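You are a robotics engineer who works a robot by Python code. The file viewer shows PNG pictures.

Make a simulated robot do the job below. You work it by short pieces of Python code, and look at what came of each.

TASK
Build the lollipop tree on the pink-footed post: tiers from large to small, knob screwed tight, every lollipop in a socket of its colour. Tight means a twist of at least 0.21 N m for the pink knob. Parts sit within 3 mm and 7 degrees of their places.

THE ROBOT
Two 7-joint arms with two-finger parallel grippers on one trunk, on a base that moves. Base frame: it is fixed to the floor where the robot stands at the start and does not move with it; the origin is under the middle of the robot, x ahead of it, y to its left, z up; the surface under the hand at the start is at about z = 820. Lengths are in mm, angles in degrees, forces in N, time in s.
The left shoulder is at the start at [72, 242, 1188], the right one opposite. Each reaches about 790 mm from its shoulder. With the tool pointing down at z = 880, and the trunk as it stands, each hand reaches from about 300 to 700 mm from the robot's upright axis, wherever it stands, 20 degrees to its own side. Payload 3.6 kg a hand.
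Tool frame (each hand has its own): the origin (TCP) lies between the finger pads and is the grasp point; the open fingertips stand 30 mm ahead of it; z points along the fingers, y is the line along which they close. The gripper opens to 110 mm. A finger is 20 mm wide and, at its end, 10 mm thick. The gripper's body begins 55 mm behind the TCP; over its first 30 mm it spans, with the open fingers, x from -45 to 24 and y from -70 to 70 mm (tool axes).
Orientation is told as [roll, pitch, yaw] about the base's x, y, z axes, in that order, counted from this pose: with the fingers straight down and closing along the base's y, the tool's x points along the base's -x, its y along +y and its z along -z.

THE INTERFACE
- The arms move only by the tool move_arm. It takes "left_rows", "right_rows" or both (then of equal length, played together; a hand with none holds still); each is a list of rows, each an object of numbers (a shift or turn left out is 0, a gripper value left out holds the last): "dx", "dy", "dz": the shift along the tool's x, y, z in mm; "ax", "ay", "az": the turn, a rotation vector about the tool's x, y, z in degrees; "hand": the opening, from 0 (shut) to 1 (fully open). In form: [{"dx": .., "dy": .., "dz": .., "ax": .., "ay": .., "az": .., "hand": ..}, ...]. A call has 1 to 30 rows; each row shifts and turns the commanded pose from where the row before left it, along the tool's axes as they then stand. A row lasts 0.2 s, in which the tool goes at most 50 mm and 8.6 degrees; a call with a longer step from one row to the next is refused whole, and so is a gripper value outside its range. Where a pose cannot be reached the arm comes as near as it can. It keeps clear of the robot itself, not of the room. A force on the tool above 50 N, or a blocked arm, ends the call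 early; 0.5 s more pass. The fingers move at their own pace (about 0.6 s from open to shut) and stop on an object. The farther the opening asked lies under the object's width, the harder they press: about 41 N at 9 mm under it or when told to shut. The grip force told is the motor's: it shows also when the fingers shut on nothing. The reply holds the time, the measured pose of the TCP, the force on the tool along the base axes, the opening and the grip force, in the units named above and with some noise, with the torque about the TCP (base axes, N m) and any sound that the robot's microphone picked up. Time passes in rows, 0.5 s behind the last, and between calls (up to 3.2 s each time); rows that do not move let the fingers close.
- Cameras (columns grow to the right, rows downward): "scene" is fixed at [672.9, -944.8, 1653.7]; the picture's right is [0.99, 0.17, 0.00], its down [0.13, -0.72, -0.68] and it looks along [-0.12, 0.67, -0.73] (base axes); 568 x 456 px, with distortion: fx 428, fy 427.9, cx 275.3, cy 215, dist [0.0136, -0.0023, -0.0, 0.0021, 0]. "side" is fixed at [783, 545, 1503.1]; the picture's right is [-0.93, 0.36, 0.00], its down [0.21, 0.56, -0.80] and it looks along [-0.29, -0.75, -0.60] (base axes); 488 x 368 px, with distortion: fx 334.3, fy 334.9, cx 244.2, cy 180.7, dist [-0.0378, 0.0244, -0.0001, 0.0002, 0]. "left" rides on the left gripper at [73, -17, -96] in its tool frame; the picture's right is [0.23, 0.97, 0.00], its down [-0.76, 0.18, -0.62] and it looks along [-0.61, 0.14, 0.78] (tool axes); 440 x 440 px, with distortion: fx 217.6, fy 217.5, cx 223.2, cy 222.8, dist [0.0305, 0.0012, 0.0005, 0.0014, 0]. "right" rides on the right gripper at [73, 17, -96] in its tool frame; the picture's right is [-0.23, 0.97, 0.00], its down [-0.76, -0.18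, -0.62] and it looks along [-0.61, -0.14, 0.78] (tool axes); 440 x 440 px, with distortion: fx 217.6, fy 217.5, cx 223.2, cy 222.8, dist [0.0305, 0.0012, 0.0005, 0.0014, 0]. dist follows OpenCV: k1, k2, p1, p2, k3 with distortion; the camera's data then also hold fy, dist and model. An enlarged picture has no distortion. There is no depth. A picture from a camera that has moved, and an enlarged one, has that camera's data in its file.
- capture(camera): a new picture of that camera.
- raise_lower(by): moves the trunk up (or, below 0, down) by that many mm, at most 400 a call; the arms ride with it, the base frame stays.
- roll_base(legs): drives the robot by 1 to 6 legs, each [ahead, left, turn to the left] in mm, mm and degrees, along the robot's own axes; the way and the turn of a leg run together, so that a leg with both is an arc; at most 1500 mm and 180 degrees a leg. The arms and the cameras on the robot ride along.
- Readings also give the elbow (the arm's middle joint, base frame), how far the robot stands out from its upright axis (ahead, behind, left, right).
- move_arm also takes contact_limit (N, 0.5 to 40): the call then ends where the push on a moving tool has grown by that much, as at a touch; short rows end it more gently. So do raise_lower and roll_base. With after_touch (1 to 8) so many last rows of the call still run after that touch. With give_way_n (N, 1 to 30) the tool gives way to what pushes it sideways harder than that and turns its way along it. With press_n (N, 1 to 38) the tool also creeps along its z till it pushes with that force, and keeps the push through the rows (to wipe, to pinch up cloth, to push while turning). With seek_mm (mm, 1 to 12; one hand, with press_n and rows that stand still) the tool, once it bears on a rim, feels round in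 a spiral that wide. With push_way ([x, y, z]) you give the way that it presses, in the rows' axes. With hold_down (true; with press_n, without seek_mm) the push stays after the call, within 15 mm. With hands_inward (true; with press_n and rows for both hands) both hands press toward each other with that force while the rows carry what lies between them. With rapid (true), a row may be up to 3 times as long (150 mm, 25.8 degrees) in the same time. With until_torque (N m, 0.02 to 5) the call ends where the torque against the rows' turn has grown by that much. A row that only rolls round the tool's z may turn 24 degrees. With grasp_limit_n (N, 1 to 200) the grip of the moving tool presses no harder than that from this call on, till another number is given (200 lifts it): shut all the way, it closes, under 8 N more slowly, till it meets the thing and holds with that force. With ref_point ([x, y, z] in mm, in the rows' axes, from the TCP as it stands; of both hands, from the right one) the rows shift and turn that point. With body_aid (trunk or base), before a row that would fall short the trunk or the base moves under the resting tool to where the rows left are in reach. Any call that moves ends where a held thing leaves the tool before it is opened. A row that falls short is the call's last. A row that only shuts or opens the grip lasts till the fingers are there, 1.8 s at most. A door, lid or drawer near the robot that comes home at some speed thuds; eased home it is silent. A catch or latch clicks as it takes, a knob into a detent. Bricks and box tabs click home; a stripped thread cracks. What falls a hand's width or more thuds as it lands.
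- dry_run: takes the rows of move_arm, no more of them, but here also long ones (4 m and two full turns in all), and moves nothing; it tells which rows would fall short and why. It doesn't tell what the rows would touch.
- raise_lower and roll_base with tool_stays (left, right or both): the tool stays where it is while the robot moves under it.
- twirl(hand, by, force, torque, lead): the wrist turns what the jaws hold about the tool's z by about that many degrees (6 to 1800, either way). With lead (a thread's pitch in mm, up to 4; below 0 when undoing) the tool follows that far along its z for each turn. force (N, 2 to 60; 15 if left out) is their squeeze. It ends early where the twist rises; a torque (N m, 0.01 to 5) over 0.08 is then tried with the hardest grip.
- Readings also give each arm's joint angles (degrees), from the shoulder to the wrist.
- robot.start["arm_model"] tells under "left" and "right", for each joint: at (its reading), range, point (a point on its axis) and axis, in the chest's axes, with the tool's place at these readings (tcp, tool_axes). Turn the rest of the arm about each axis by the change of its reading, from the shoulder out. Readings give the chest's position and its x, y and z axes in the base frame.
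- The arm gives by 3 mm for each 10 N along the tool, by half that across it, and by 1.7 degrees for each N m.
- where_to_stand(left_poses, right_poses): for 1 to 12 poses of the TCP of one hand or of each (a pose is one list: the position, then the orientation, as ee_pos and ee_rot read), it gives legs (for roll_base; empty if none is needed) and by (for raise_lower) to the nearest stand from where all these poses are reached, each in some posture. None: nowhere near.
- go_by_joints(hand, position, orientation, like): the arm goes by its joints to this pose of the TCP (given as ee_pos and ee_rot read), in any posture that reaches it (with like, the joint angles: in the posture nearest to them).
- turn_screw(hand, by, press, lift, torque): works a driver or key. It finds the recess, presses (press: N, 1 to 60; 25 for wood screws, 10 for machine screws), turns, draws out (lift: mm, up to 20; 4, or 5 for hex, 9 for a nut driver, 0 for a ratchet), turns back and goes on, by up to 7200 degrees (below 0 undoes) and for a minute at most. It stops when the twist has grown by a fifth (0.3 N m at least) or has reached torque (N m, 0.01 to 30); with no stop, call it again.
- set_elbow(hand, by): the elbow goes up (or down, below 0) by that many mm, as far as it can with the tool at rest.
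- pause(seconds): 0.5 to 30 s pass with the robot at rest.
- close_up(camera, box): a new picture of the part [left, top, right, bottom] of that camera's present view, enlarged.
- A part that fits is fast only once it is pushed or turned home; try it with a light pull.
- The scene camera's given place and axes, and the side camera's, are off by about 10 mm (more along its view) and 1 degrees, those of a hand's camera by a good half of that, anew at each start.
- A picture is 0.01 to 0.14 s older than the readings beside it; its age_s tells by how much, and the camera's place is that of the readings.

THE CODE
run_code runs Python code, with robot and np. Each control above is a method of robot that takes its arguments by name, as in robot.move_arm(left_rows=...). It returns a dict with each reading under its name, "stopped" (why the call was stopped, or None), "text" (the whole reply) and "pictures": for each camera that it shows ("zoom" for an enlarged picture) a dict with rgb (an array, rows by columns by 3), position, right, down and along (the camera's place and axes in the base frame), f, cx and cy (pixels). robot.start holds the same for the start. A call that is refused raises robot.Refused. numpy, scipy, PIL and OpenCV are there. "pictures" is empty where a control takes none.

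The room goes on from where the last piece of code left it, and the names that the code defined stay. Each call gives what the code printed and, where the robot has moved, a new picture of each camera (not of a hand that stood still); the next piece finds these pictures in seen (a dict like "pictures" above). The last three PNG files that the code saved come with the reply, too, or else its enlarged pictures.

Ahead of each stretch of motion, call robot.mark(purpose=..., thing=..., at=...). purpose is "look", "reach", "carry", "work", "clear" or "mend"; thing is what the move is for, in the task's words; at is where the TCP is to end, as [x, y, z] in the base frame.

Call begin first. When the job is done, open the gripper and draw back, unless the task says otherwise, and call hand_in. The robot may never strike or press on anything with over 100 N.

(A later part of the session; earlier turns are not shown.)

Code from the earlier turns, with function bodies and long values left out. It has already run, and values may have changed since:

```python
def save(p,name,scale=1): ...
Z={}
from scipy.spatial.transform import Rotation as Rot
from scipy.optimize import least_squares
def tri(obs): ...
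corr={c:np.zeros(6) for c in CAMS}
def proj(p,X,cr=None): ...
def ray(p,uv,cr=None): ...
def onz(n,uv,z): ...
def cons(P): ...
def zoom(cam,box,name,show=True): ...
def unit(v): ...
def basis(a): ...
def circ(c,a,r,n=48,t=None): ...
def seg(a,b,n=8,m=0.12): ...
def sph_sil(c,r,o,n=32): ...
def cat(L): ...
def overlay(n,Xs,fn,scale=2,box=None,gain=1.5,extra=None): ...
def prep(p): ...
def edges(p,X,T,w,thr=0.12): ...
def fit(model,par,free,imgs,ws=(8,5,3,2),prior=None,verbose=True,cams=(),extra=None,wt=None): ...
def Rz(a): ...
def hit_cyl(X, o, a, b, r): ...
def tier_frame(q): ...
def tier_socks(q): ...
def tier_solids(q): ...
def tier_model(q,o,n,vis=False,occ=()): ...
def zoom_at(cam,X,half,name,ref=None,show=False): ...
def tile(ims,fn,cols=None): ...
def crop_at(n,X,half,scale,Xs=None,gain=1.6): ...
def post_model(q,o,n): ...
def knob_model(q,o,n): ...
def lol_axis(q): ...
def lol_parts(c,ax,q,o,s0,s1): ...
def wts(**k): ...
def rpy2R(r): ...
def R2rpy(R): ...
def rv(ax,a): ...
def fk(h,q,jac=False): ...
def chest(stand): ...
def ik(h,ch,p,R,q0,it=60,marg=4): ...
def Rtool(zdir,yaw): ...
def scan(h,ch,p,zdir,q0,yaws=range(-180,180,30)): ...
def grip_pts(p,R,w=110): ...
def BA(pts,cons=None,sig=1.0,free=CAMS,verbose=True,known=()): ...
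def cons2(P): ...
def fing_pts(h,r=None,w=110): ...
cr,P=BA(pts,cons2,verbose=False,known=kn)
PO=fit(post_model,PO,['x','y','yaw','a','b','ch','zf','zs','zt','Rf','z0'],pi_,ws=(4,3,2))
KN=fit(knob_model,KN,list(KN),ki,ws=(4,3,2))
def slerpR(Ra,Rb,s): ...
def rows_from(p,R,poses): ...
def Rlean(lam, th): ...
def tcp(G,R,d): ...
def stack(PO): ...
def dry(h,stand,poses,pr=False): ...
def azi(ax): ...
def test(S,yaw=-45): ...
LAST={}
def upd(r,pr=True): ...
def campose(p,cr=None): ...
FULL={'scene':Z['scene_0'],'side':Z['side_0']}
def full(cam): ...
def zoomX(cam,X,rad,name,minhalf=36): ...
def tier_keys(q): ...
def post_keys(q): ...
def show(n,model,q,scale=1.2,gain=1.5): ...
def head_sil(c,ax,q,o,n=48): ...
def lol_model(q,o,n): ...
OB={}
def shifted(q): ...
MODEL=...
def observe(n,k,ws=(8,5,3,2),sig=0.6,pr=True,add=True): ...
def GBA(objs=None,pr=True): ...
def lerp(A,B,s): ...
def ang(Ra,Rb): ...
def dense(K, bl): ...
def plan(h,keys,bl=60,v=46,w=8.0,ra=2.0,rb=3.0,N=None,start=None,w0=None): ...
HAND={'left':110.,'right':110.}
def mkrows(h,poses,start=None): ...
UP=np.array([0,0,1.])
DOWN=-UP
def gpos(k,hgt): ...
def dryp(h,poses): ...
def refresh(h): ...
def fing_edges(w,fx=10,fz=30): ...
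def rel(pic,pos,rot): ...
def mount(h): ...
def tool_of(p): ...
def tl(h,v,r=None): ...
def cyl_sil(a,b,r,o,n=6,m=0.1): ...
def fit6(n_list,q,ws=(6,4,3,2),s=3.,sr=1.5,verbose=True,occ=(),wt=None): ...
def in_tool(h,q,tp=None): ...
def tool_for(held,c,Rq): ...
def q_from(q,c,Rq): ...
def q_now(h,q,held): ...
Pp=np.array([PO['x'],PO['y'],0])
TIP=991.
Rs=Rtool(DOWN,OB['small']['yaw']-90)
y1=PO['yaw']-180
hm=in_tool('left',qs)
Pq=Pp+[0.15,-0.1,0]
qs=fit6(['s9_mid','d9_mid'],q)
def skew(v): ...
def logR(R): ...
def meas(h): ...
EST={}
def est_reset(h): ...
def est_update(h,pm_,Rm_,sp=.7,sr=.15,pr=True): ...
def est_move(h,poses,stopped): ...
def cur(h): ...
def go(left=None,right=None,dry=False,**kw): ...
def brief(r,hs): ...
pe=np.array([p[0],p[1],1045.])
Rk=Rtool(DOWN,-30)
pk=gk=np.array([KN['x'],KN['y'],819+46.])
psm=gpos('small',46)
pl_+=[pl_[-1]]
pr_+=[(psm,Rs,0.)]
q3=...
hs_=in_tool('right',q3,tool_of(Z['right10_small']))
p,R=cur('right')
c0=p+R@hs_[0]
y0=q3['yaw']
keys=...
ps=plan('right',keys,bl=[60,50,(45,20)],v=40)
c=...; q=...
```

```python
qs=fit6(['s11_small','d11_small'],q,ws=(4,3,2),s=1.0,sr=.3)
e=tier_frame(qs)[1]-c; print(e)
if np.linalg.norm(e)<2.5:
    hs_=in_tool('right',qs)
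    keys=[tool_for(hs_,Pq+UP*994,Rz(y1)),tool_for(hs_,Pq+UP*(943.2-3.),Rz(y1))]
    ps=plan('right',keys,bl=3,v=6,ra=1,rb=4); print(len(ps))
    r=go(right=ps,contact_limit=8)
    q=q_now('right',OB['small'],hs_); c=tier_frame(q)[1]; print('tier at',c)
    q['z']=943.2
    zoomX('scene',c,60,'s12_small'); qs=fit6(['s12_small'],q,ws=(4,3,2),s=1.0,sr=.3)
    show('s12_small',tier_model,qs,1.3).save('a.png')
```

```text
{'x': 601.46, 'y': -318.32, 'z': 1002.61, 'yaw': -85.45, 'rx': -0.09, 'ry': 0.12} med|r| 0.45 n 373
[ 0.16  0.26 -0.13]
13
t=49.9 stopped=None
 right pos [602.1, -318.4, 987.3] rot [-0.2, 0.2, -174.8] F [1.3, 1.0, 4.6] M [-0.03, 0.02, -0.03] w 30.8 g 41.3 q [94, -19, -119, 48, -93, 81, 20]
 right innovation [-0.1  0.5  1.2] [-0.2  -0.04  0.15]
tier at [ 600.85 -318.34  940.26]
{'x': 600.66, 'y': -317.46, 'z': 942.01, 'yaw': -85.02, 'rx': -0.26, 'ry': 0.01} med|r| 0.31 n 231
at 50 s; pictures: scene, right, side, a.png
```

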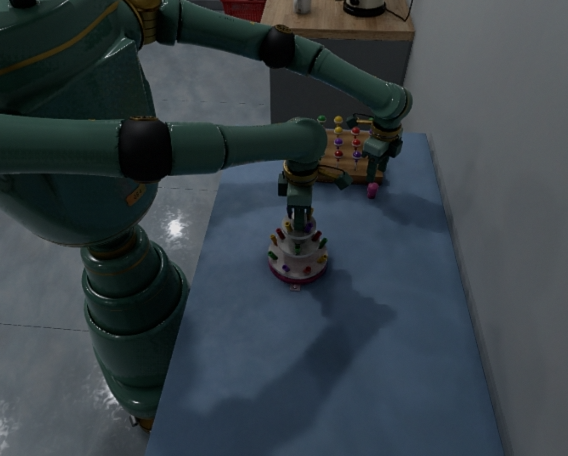

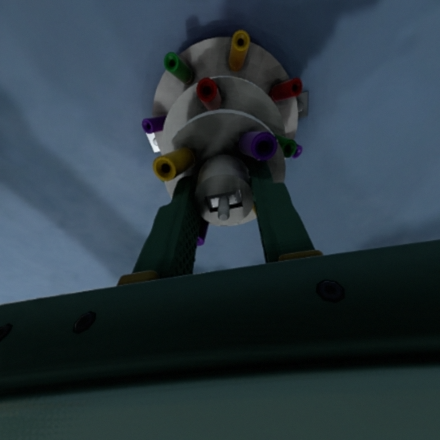

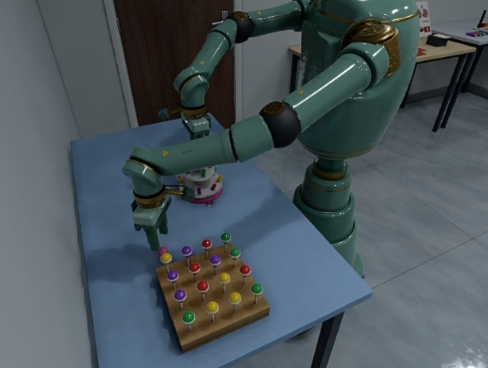

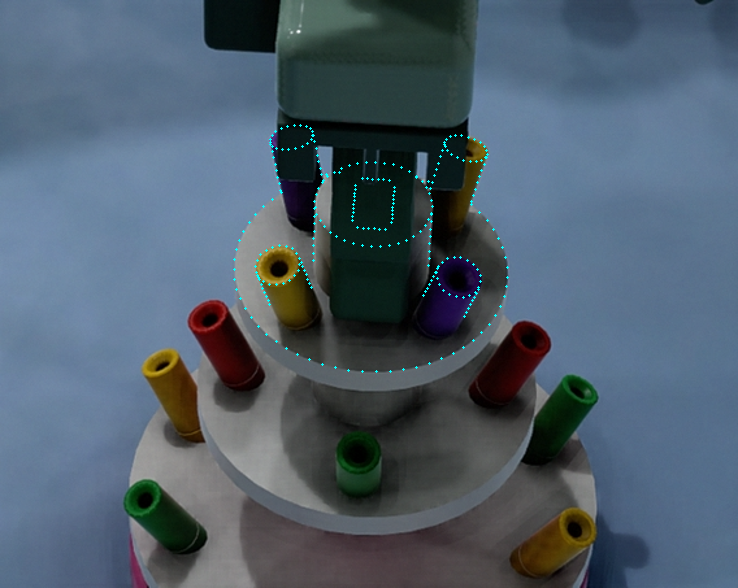

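```python
zoomX('right',Pp+UP*985,14,'right12_stud',minhalf=20)
overlay('right12_stud',np.array([[PO['x'],PO['y'],z] for z in range(977,992)]),'a.png',1.5,gain=2)
p,R=cur('right'); park=np.array([410,-700,1090.])
ps=[(p,R,45.)]+plan('right',[(np.array([p[0],p[1],1075]),R,45),(park,Rtool(DOWN,-150),45)],bl=(( 40,60),),v=44,ra=2.5,w0=45.)
if go(right=ps,dry=True):
    robot.mark(purpose='clear',thing='small tier',at=park.tolist())
    r=go(right=ps)
# left: true place of the hand from its picture of the knob and the nearest lollipops
zoomX('left',gk-UP*22,35,'left13_knob'); zoomX('left',P['L30'],30,'left13_L30'); zoomX('left',P['L20'],30,'left13_L20')
observe('left13_knob','knob',ws=(8,5,3,2),sig=1.5); observe('left13_L30','L30',ws=(14,8,5,3,2),sig=1.5); observe('left13_L20','L20',ws=(14,8,5,3,2),sig=1.5)
print(cur('left')[0],tool_of(Z['left13_knob'])[0])
```

```text
t=54.3 stopped=None
 right pos [410.9, -699.2, 1090.4] rot [-0.2, -0.2, -150.0] F [-0.4, -0.3, -0.2] M [0.01, 0.0, -0.01] w 44.6 g 0.1 q [122, 63, -125, 120, -110, 90, -18]
 right innovation [-0.1  0.8 -0.2] [ 0.09  0.25 -0.07]
left13_knob knob shift px [ 1.5 -0.5] good 0.45
left13_L30 L30 shift px [7.2 1.6] good 0.68
left13_L20 L20 shift px [2.6 2.9] good 0.79
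[768.92 -62.44 924.78] [768.93 -61.95 923.89]
at 54 s; pictures: scene, right, side, a.png
```

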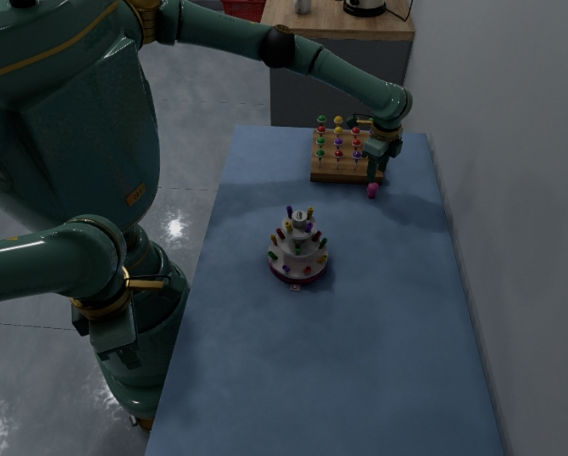

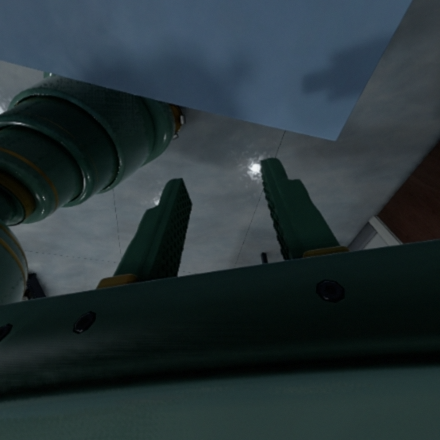

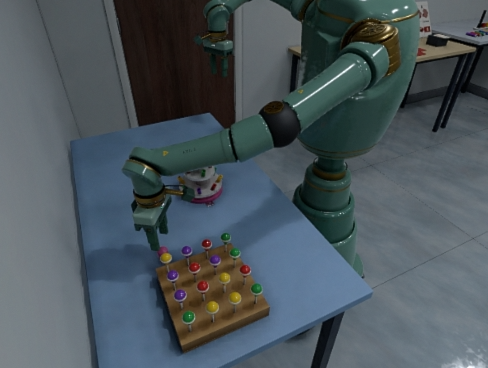

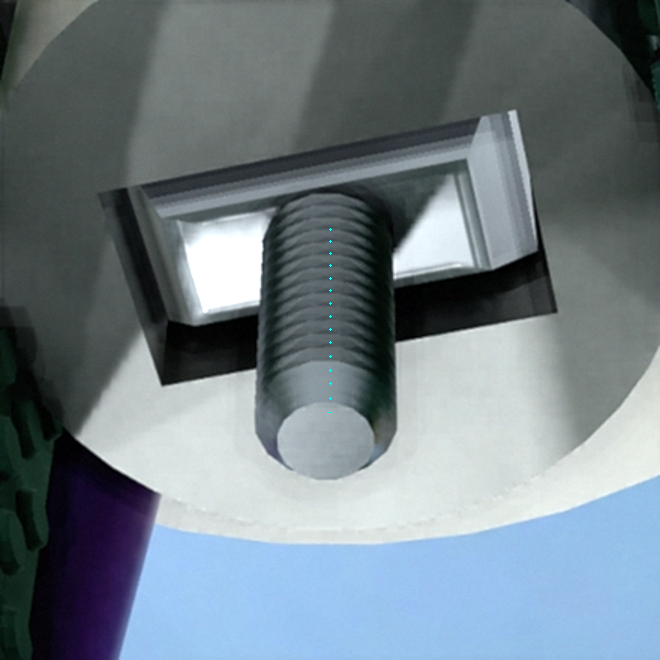

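```python
pk=np.array([KN['x'],KN['y'],867.5])
robot.mark(purpose='reach',thing='pink knob',at=pk.round(1).tolist())
ps=plan('left',[(pk,Rk,42)],v=20,ra=1,rb=2); ps+=[(pk,Rk,0.)]
r=go(left=ps)
zoomX('left',gk-UP*22,35,'left14_knob'); zoomX('scene',gk-UP*22,45,'s14_knob')
tile([show('left14_knob',MODEL['knob'],KN,1.3),show('s14_knob',MODEL['knob'],KN,1.3,2.2)],'a.png')
```

```text
t=56.6 stopped=None
 left pos [769.6, -61.9, 868.8] rot [-0.1, 0.0, -30.2] F [0.2, -0.1, -0.2] M [0.0, 0.02, -0.03] w 26.4 g 41.3 q [69, 24, -79, 17, 106, -81, 0]
 left innovation [0.5 1.4 0.3] [-0.05  0.03 -0.14]
at 57 s; pictures: scene, left, side, a.png
```

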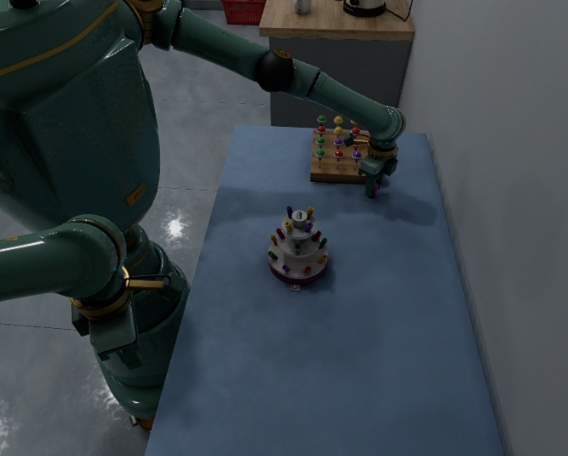

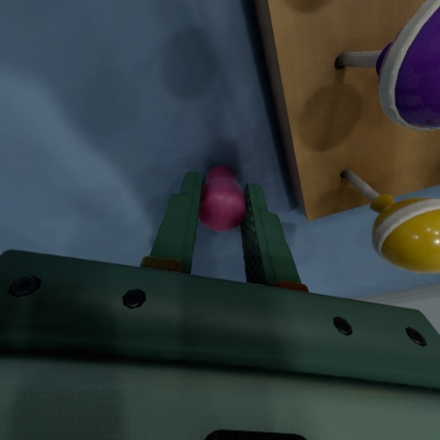

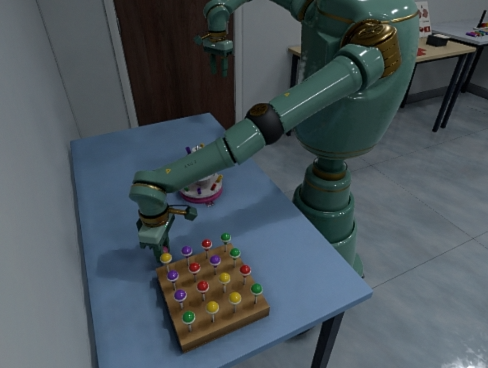

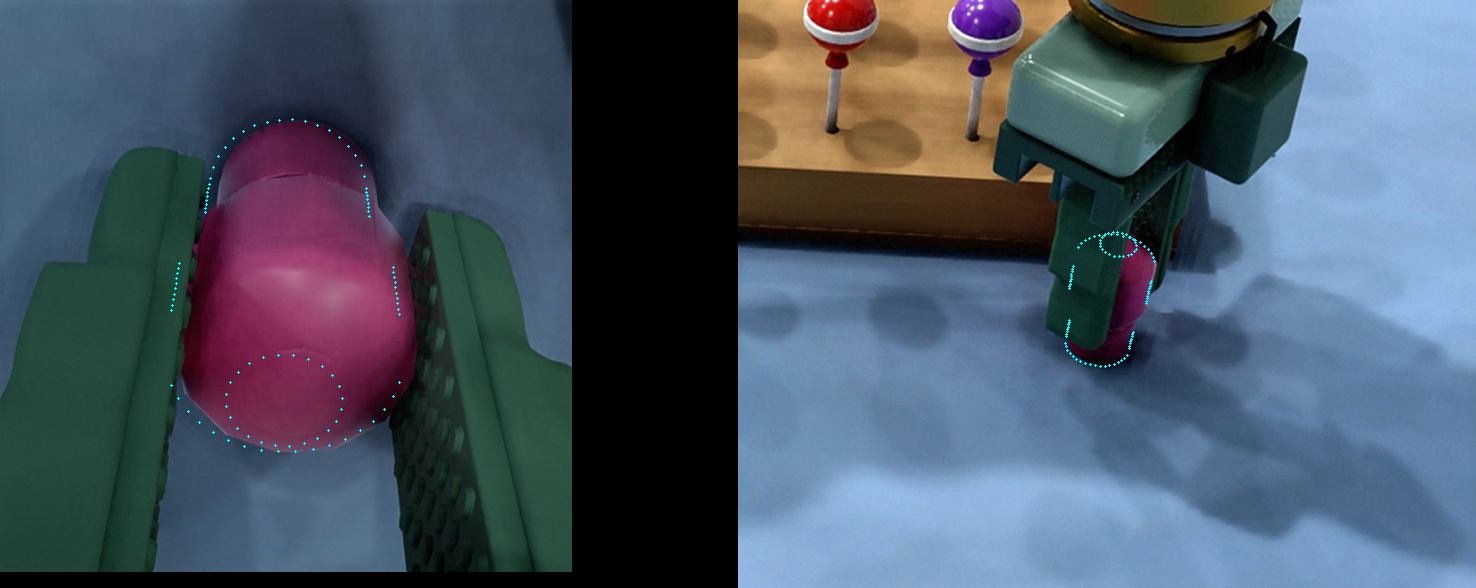

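```python
p,R=cur('left'); Rk2=Rtool(DOWN,-40); ph=Pp+UP*1049.5
ps=plan('left',[(p+UP*130,R),(p*[.5,.5,0]+Pp*.5+UP*1075,slerpR(R,Rk2,.6)),(Pp+UP*1078,Rk2),(ph,Rk2)],bl=[70,70,(50,20)],v=42)
for w in ps: print((w[0]-Pp-UP*48.5).round(),end=' ')
if go(left=ps,dry=True):
    robot.mark(purpose='carry',thing='pink knob',at=(Pp+UP*1036).round(1).tolist())
    r=go(left=ps)
    p,R=cur('left'); kq=shifted(KN); dz=p[2]-48.5-kq['z0']; kq=dict(KN); kq.update(x=p[0],y=p[1],dz=KN['dz']+dz)
    zoomX('scene',Pp+UP*995,40,'s15_knob'); zoomX('side',Pp+UP*995,40,'d15_knob'); zoomX('left',Pp+UP*1000,45,'left15_knob')
    tile([show('s15_knob',MODEL['knob'],kq,1.1,2),show('d15_knob',MODEL['knob'],kq,1.3,2),show('left15_knob',MODEL['knob'],kq,1.1,2)],'a.png')
```

```text
[168. 256. 829.] [168. 256. 859.] [167. 255. 898.] [160. 244. 936.] [146. 223. 966.] [128. 195. 986.] [ 108.  165. 1003.] [  88.  134. 1017.] [  67.  101. 1025.] [  45.   68. 1028.] [  23.   35. 1029.] [   5.    8. 1023.] [   0.    0. 1008.] [   0.    0. 1001.] t=59.7 stopped=None
 left pos [600.5, -320.1, 1049.1] rot [0.4, -0.1, -39.8] F [-0.2, -0.2, -0.5] M [0.01, -0.01, 0.0] w 26.4 g 40.6 q [88, 28, -90, 94, 118, -106, 74]
 left innovation [-0.6 -1.5 -0.2] [ 0.21 -0.29  0.18]
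at 60 s; pictures: scene, left, side, a.png
```

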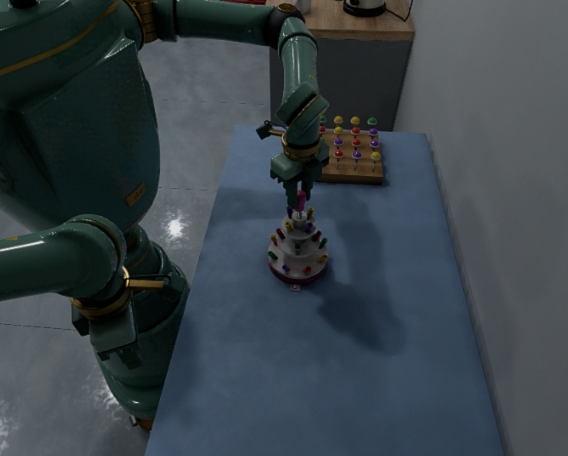

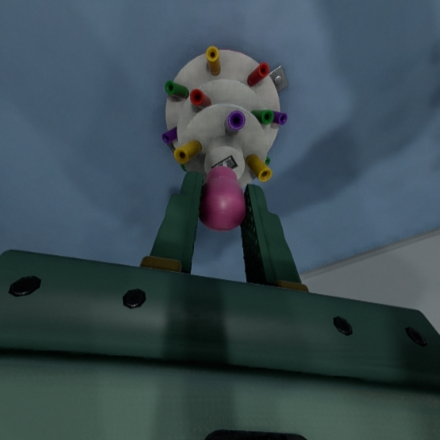

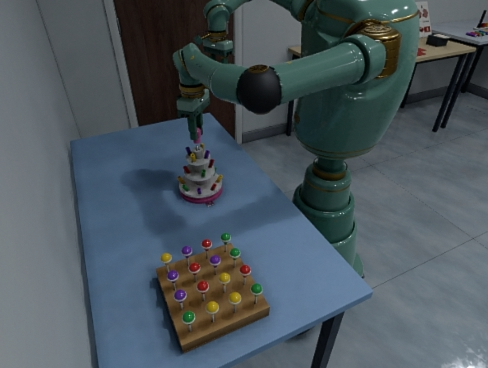

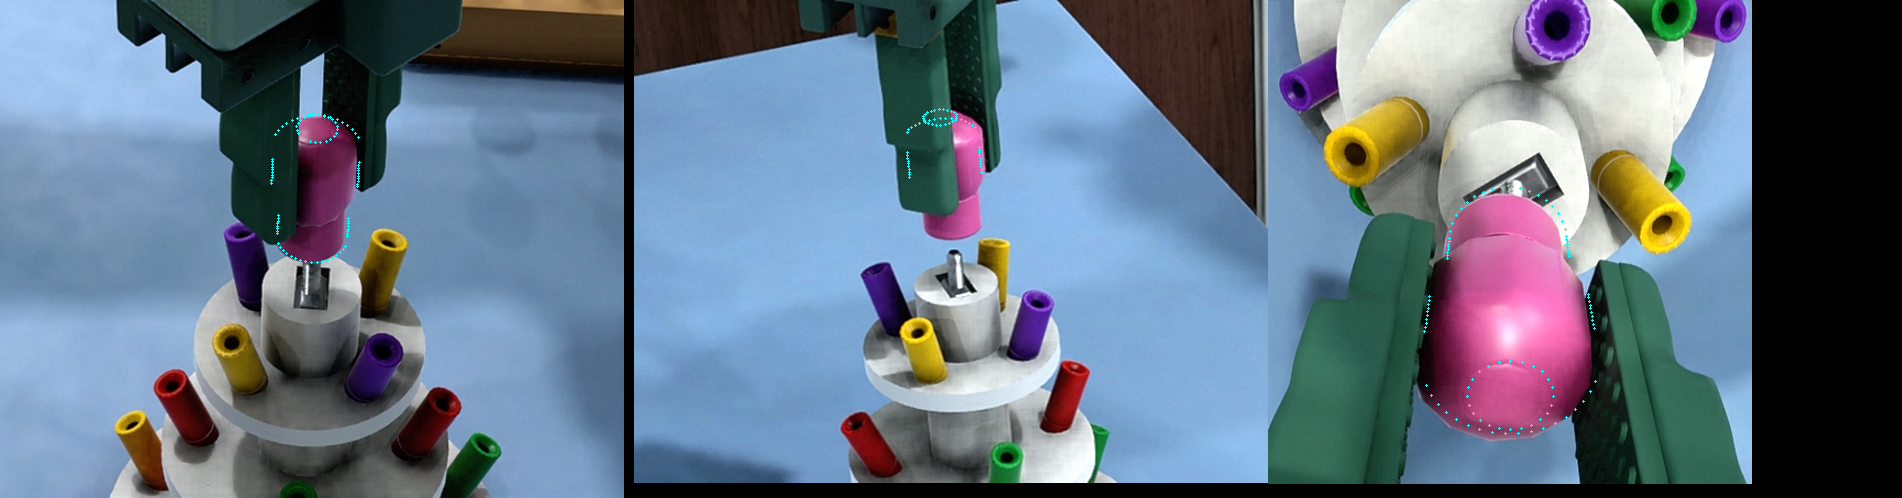

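```python
def collar(q,o,n):
    c=np.array([q['x'],q['y'],q['z']]); L=[];V=[]
    def add(m,v=True): L.append(m); V.append(np.ones(len(m[0]),bool)&v)
    add(cyl_sil(c+UP*1,c+UP*(7 if n[0]!='d' else 9),q['r'],o,8,0))
    X,Tt=circ(c,UP,q['r'],60); add((X,Tt),((X-c)[:,:2]@unit((o-c)[:2])>0.2*q['r']))
    X,Tt=cat(L); return X,Tt,np.concatenate(V)
kc=fit(collar,dict(x=p[0]-.8,y=p[1],z=p[2]-48.5,r=10.7),['x','y','z','r'],['s15_knob','d15_knob'],ws=(5,3,2))
def stud(q,o,n):
    c=np.array([q['x'],q['y'],0]); X,Tt=cyl_sil(c+UP*979,c+UP*(989 if n[0]=='d' else 984),q['r'],o,10,0); return X,Tt,np.ones(len(X),bool)
sq=fit(stud,dict(x=PO['x'],y=PO['y'],r=3),['x','y','r'],['s15_knob','d15_knob'],ws=(2,1.5),prior={'x':(PO['x'],.5),'y':(PO['y'],.5)})
zoomX('scene',Pp+UP*910,105,'s15_tree'); zoomX('side',Pp+UP*910,105,'d15_tree'); zoomX('left',Pp+UP*915,85,'left15_tree')
OB['small'].update(x=600.7,y=-318.2,z=943.2,yaw=-85.0)
def others(k): return [s for kk in('big','mid','small') if kk!=k for s in tier_solids(OB[kk])]
for k in('big','mid','small'):
    OB[k]['rx']=OB[k]['ry']=0.
    print(k,end=' '); q=fit6(['s15_tree','d15_tree'],OB[k],ws=(3,2),s=1,sr=.5,occ=others(k)); OB[k].update({a:q[a] for a in('x','y','z','yaw','rx','ry')})
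def showtree(n,scale=1.2,extra=None):
    Xs=[]
    for k in('big','mid','small'):
        m=tier_model(OB[k],campose(Z[n])[1],n,True,others(k)); Xs.append(m[0][m[2]])
    if extra is not None: Xs.append(extra)
    return overlay(n,np.vstack(Xs),None,scale)
tile([crop_at(n,Pp+UP*997,60,4,np.vstack([(lambda m:m[0][m[2]])(f(qq,campose(Z[n])[1],n)) for f,qq in((collar,kc),(stud,sq))])) for n in('s15_knob','d15_knob')],'a.png')
tile([showtree('s15_tree',1.1),showtree('d15_tree',1.3),showtree('left15_tree',1.1)],'b.png')
print(cur('left')[0])
```

```text
{'x': 599.62, 'y': -319.79, 'z': 1001.42, 'r': 10.69} med|r| 0.23 n 75
{'x': 601.21, 'y': -317.12, 'r': 2.49} med|r| 0.18 n 41
big {'x': 601.13, 'y': -318.71, 'z': 843.31, 'yaw': 95.15, 'rx': -0.11, 'ry': 0.02} med|r| 0.27 n 471
mid {'x': 600.95, 'y': -317.82, 'z': 893.32, 'yaw': -84.92, 'rx': 0.15, 'ry': 0.05} med|r| 0.29 n 296
small {'x': 601.01, 'y': -318.07, 'z': 943.09, 'yaw': -84.97, 'rx': 0.15, 'ry': -0.02} med|r| 0.27 n 519
s15_knob crop origin (224, 162) scale 4
d15_knob crop origin (184, 123) scale 4
[ 600.64 -318.74 1049.29]
at 60 s; pictures: a.png, b.png
```

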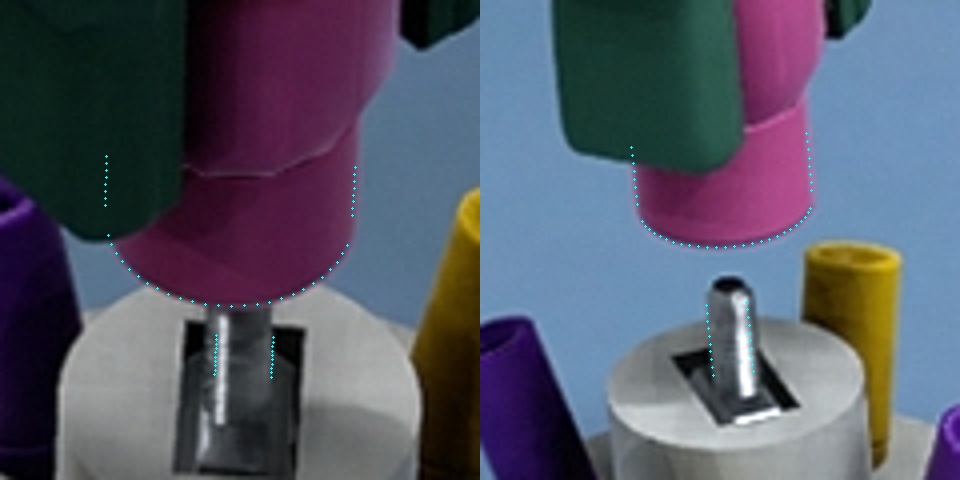

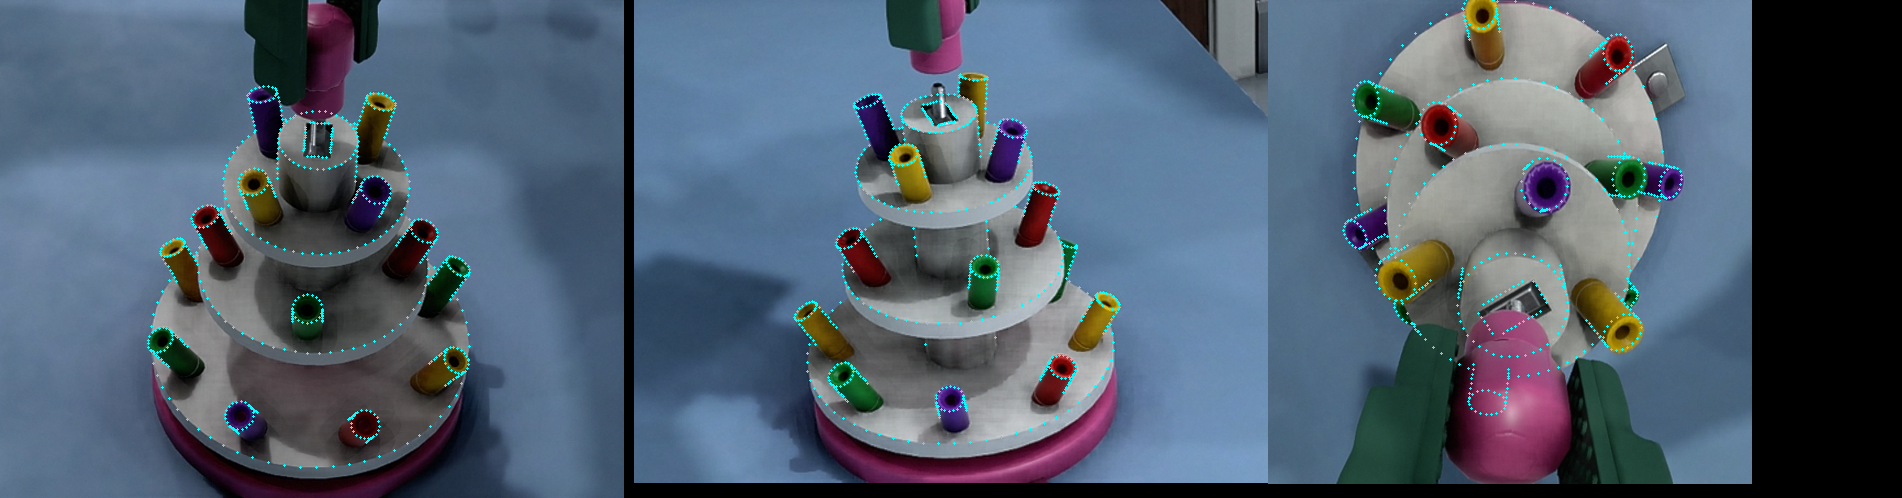

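```python
p,R=cur('left'); kb=np.array([kc['x'],kc['y'],kc['z']]); off=p-kb
S0=np.array([600.85,-318.25,0])
ps=plan('left',[(S0+UP*996+off,Rk2),(S0+UP*977+off,Rk2)],bl=2,v=2.2,ra=1,rb=1)
r=go(left=ps,contact_limit=4)
p,R=cur('left'); print('knob bottom',p-off)
zoomX('scene',Pp+UP*995,40,'s16_knob'); zoomX('side',Pp+UP*995,40,'d16_knob')
kc=fit(collar,dict(x=S0[0],y=S0[1],z=(p-off)[2]+.5,r=10.69),['x','y','z'],['s16_knob','d16_knob'],ws=(5,3,2))
tile([crop_at(n,Pp+UP*992,70,3.5,(lambda m:m[0][m[2]])(collar(kc,campose(Z[n])[1],n))) for n in('s16_knob','d16_knob')],'a.png')
```

```text
t=61.9 stopped=stopped in row 8 (left hand): the force on the tool changed by as much as was asked; the commanded pose now lies on the row's line, as far along as the tool got
 left pos [600.8, -317.2, 1037.5] rot [0.2, -0.2, -40.2] F [-2.9, -0.4, -1.2] M [-0.04, 0.14, 0.03] w 26.4 g 40.7 q [86, 28, -90, 93, 116, -105, 72]
 left innovation [-0.1 -0.3  0. ] [ 0.01 -0.21 -0.23]
knob bottom [ 600.76 -318.24  990.41]
{'x': 601.31, 'y': -318.18, 'z': 989.25} med|r| 0.47 n 73
s16_knob crop origin (213, 162) scale 3.5
d16_knob crop origin (175, 122) scale 3.5
at 62 s; pictures: scene, left, side, a.png
```

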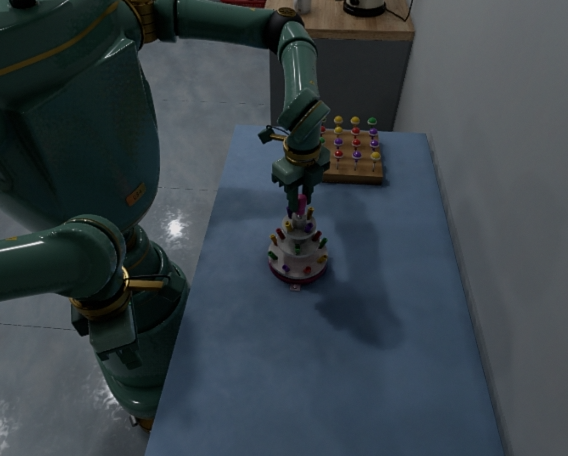

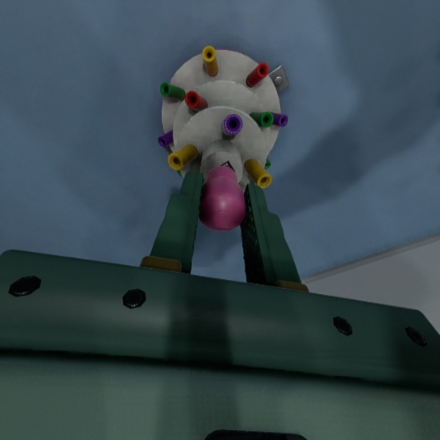

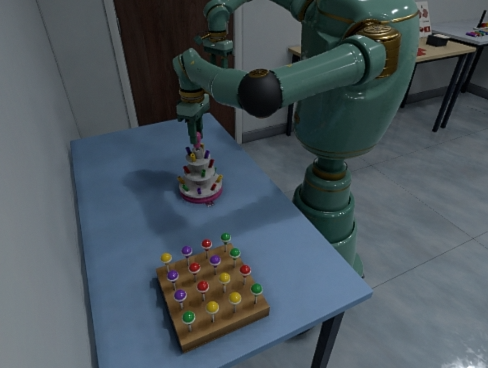

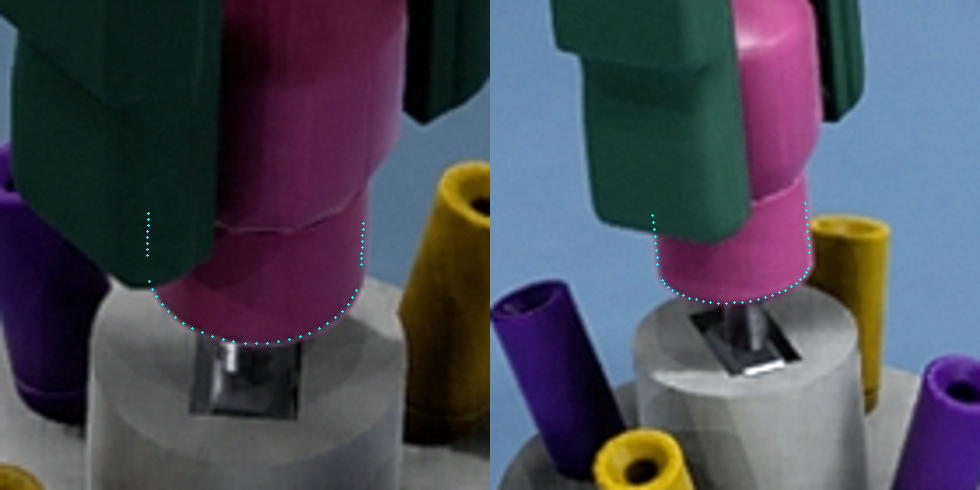

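```python
def locate(items,ws=(6,4,3,2),sp=1.0,sr=.16,pr=True):
    """items: (picture name, X, T, visible) of fixed things in one shot of a hand camera; returns the tool's true pose"""
    p0=Z[items[0][0]]; key=p0['shot']; s=np.array(corr.get(key,np.zeros(6)),float)
    for w in ws:
        corr[key]=s; E=[]
        for n,X,Tt,v in items:
            e,nr,ok=edges(Z[n],X[v],Tt[v],w); E.append((n,X[v][ok],e[ok],nr[ok]))
        def res(x):
            c=dict(corr); c[key]=x
            return np.concatenate([((proj(Z[n],X,c)-e)*nr).sum(1) for n,X,e,nr in E]+[x/np.array([sr]*3+[sp]*3)*1.5])
        r=least_squares(res,s,loss='cauchy',f_scale=max(.6,w/4)); s=r.x
    corr[key]=s
    if pr: print('shot',s,'med',np.median(np.abs(r.fun)).round(2),'n',len(r.fun))
    return true_tool(p0)
def true_tool(p):
    R,t=campose(p); c=corr[p['cam']]; Rm_,tm=mount(p['cam'])
    Rc=Rm_@Rot.from_rotvec(np.radians(c[:3])).as_matrix(); tc=tm+Rm_@c[3:]
    Rt=R@Rc.T; return t-Rt@tc,Rt
def grip_mask(n,X,w,lol=False):
    """false where the own fingers, the gripper's body or the held thing hide X"""
    p=Z[n]; tp,tR=true_tool(p); o=(campose(p)[1]-tp)@tR; Y=(X-tp)@tR; v=np.ones(len(X),bool); d=Y-o
    def box(lo,hi):
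        t1=(np.array(lo)-o)/d; t2=(np.array(hi)-o)/d
        a=np.minimum(t1,t2).max(1); b=np.maximum(t1,t2).min(1); return (a<b)&(a<1)&(b>0)
    for sg in(1,-1):
        y=sorted([sg*(w/2-1),sg*(w/2+12)]); v&=~box([-11.5,y[0],-50],[11.5,y[1],31.5])
        y=sorted([sg*(w/2-1),sg*(w/2+18)]); v&=~box([-13.5,y[0],-55],[13.5,y[1],8])
    v&=~box([-45,-70,-100],[25,70,-52])
    return v
def tree_item(n,w,occ=()):
    o=campose(Z[n])[1]; L=[tier_model(OB[k],o,n,True,others(k)+list(occ)) for k in('big','mid','small')]
    X,Tt=cat(L); v=np.concatenate([l[2] for l in L])&grip_mask(n,X,w); return n,X,Tt,v
zoomX('left',Pp+UP*915,85,'left16_tree'); zoomX('left',Pp+UP*1005,35,'left16_knob')
kocc=[(S0+UP*988,S0+UP*1037,15)]
for n in('left15_tree','left16_tree'):
    it=tree_item(n,26,kocc); tp,tR=locate([it]); print(n,tp,R2rpy(tR))
overlay('left16_tree',it[1][it[3]],'a.png',1.6)
print('est',cur('left')[0],'axis at knob',tp+tR[:,2]*35)
```

```text
shot [-0.14 -0.03  0.06 -0.54 -1.07 -0.71] med 0.39 n 500
left15_tree [ 598.68 -319.48 1049.54] [  0.34  -0.2  -39.9 ]
shot [-0.05 -0.05  0.08  0.09 -1.71 -0.26] med 0.46 n 490
left16_tree [ 600.5  -317.21 1037.56] [  0.1   -0.16 -40.36]
est [ 601.77 -317.18 1038.28] axis at knob [ 600.61 -317.23 1002.56]
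at 62 s; pictures: a.png
```

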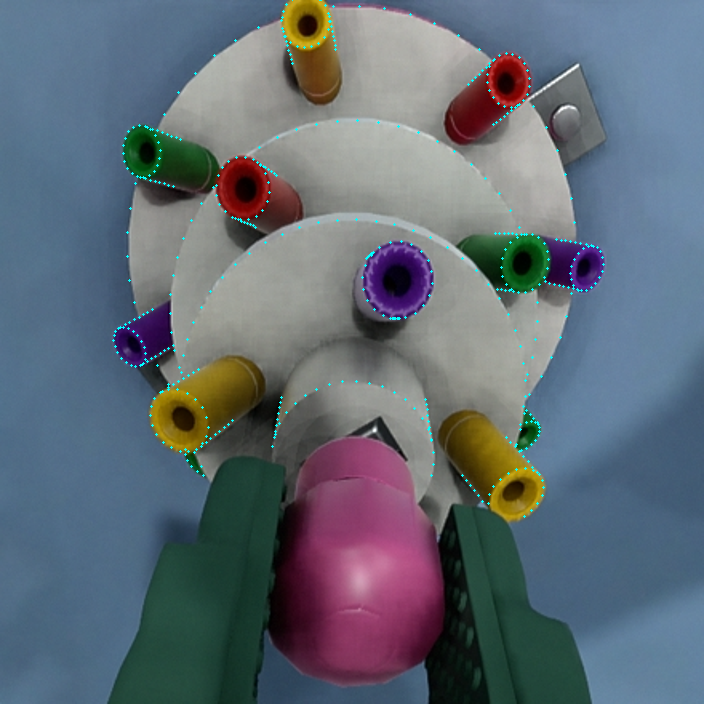

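```python
robot.mark(purpose='work',thing='pink knob',at=[600.8,-318.2,1025.5])
p,R=cur('left'); d=R.T@np.array([-0.4,0,0])
rows=[dict(az=8.0) for _ in range(11)]; rows[0].update(dx=float(d[0]),dy=float(d[1]))
r=robot.move_arm(left_rows=rows,ref_point=[-1.0,0,48],press_n=5,until_torque=0.15); upd(r,False); brief(r,['left']); est_reset('left')
def knob_now(tag,z):
    zoomX('scene',Pp+UP*995,40,f's{tag}_knob'); zoomX('side',Pp+UP*995,40,f'd{tag}_knob'); ns=[f's{tag}_knob',f'd{tag}_knob']
    kc=fit(collar,dict(x=S0[0],y=S0[1],z=z,r=10.69),['x','y','z'],ns,ws=(5,3,2),prior={'x':(S0[0],.7),'y':(S0[1],.7)})
    tile([crop_at(n,Pp+UP*992,70,3.5,(lambda m:m[0][m[2]])(collar(kc,campose(Z[n])[1],n))) for n in ns],'a.png'); return kc
kc=knob_now(17,cur('left')[0][2]-47.5)
```

```text
t=64.6 stopped=None
 left pos [602.0, -317.9, 1028.7] rot [0.0, 0.0, -128.4] F [-2.8, -1.5, 3.0] M [-0.05, 0.26, 0.03] w 26.4 g 41.8 q [77, 27, -79, 92, 113, -114, -13]
{'x': 600.99, 'y': -318.21, 'z': 980.83} med|r| 0.32 n 78
s17_knob crop origin (213, 162) scale 3.5
d17_knob crop origin (175, 122) scale 3.5
at 65 s; pictures: scene, left, side, a.png
```

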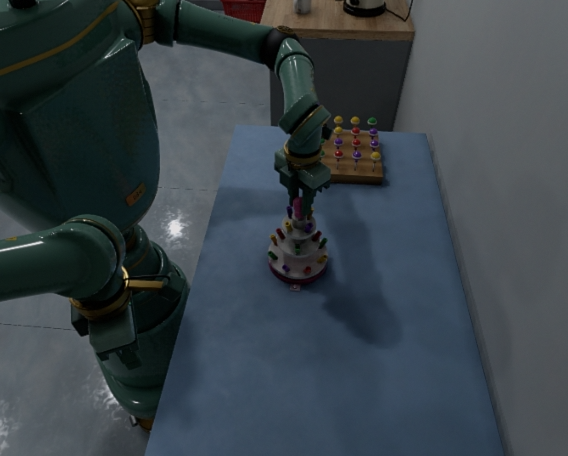

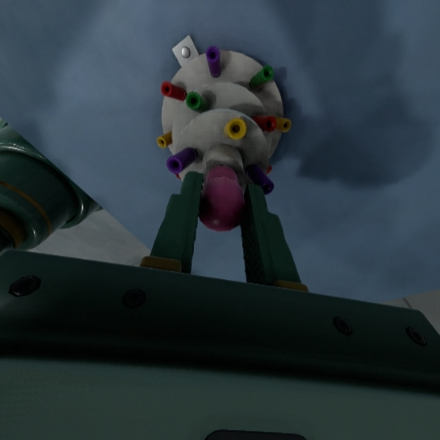

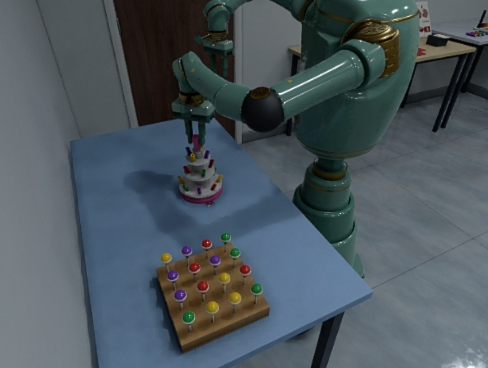

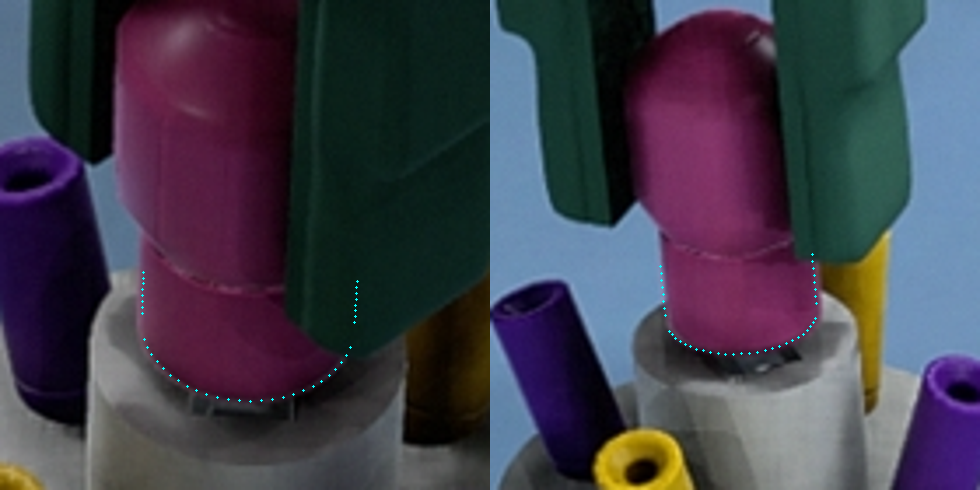

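```python
r=robot.twirl(hand='left',by=1800,force=15,torque=0.28,lead=1.0); upd(r); est_reset('left'); HAND['left']=r['left_gripper_width']
kc=knob_now(18,977.5)
```

```text
t: 122.4
left_ee_pos: [601.4, -318.1, 1027.1]
left_ee_rot: [0.1, 0.7, 71.3]
left_wrist_force: [0.1, -0.5, -0.2]
left_mean force: [-0.26, 0.0, -0.25]
left_moment: [0.03, 0.01, -0.02]
left_gripper_width: 41.6
left_grasp_force: 0.0
left_joint angles: [71.6, 26.4, -71.4, 92.4, 112.1, -121.1, -171.4]
left_elbow: [505.4, -43.8, 1183.3]
right_ee_pos: [409.6, -700.3, 1089.7]
right_ee_rot: [-0.1, -0.1, -150.0]
right_wrist_force: [0.5, -0.2, -0.3]
right_mean force: [-0.2, -0.19, -0.1]
right_moment: [-0.02, 0.01, 0.0]
right_gripper_width: 44.6
right_grasp_force: 0.1
right_joint angles: [122.3, 62.7, -125.2, 120.2, -110.2, 89.9, -18.2]
right_elbow: [171.8, -850.8, 1350.3]
trunk travel left (down, up): [-402.0, 361.0]
robot x, y, heading: [107.7, -311.9, -14.4]
stands out: [539.0, 305.0, 427.0, 583.0]
chest position: [131.4, -316.5, 1289.0]
chest axes: [[0.9659, -0.2485, -0.0722], [0.2492, 0.9685, 0.0001], [0.0699, -0.0181, 0.9974]]
fingers rolled: 1060.0
strokes: 7
{'x': 600.94, 'y': -317.91, 'z': 977.71} med|r| 0.27 n 82
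s18_knob crop origin (213, 162) scale 3.5
d18_knob crop origin (175, 122) scale 3.5
at 122 s; pictures: scene, left, side, a.png
```

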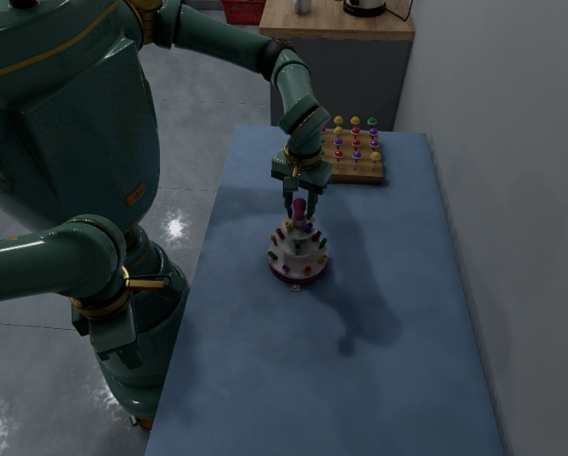

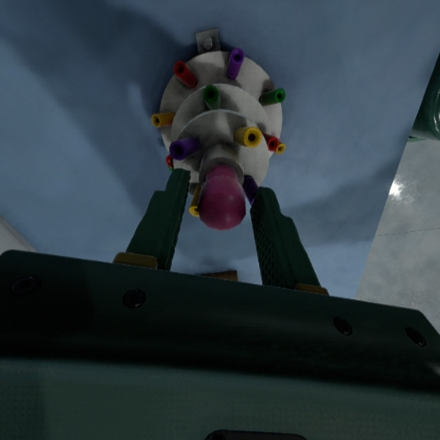

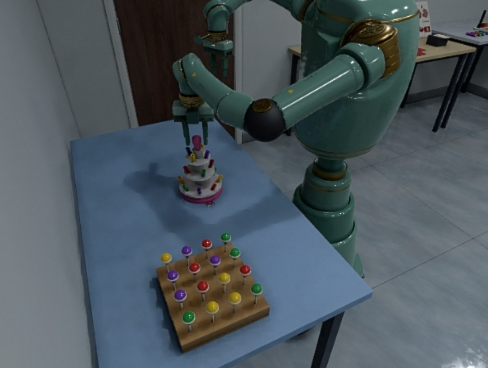

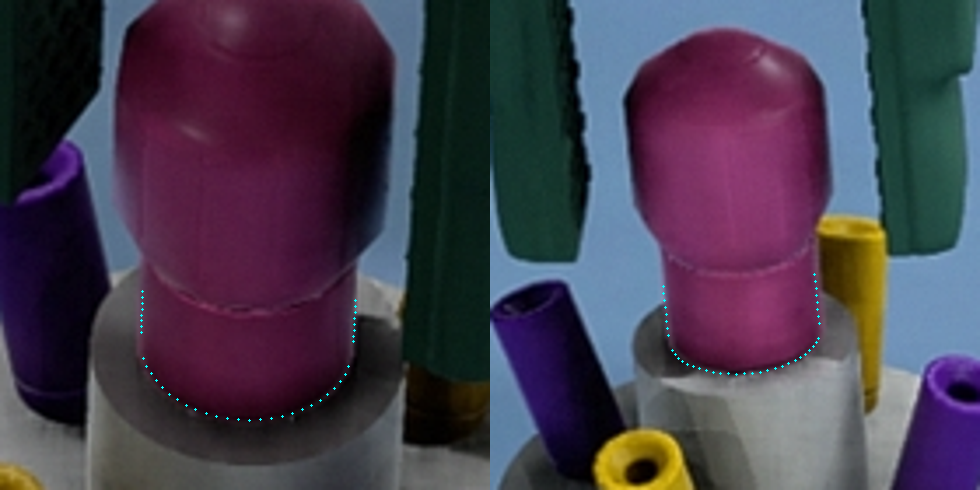

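```python
print({k:v for k,v in r.items() if k in('stopped','fingers rolled','strokes')})
r=robot.twirl(hand='left',by=540,force=15,torque=0.28,lead=1.0); upd(r); est_reset('left'); HAND['left']=r['left_gripper_width']; print(r['stopped'])
kc=knob_now(19,977.3)
```

```text
{'stopped': None, 'fingers rolled': 1060.0, 'strokes': 7}
t: 163.6
left_ee_pos: [601.9, -318.6, 1027.3]
left_ee_rot: [-0.2, -1.4, -99.1]
left_wrist_force: [0.2, 0.2, 0.2]
left_mean force: [-0.35, -0.09, 0.2]
left_moment: [0.0, 0.01, -0.01]
left_gripper_width: 41.2
left_grasp_force: 0.1
left_joint angles: [89.0, 28.4, -95.7, 92.4, 115.3, -97.1, 9.4]
left_elbow: [518.9, -39.8, 1260.5]
right_ee_pos: [409.7, -700.3, 1089.7]
right_ee_rot: [-0.1, -0.1, -150.0]
right_wrist_force: [0.1, 0.6, 0.1]
right_mean force: [0.09, 0.13, 0.01]
right_moment: [0.03, -0.01, 0.01]
right_gripper_width: 44.6
right_grasp_force: 0.1
right_joint angles: [122.3, 62.7, -125.2, 120.2, -110.2, 89.9, -18.2]
right_elbow: [171.8, -850.8, 1350.3]
trunk travel left (down, up): [-402.0, 361.0]
robot x, y, heading: [107.7, -312.0, -14.4]
stands out: [540.0, 305.0, 430.0, 583.0]
chest position: [131.5, -316.6, 1289.0]
chest axes: [[0.9659, -0.2485, -0.0722], [0.2492, 0.9685, 0.0001], [0.0699, -0.0181, 0.9974]]
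fingers rolled: 343.0
strokes: 5
stopped: the twist at the wrist rose to the torque asked for
the twist at the wrist rose to the torque asked for
{'x': 600.53, 'y': -318.13, 'z': 976.92} med|r| 0.28 n 86
s19_knob crop origin (213, 162) scale 3.5
d19_knob crop origin (175, 122) scale 3.5
at 164 s; pictures: scene, left, side, a.png
```

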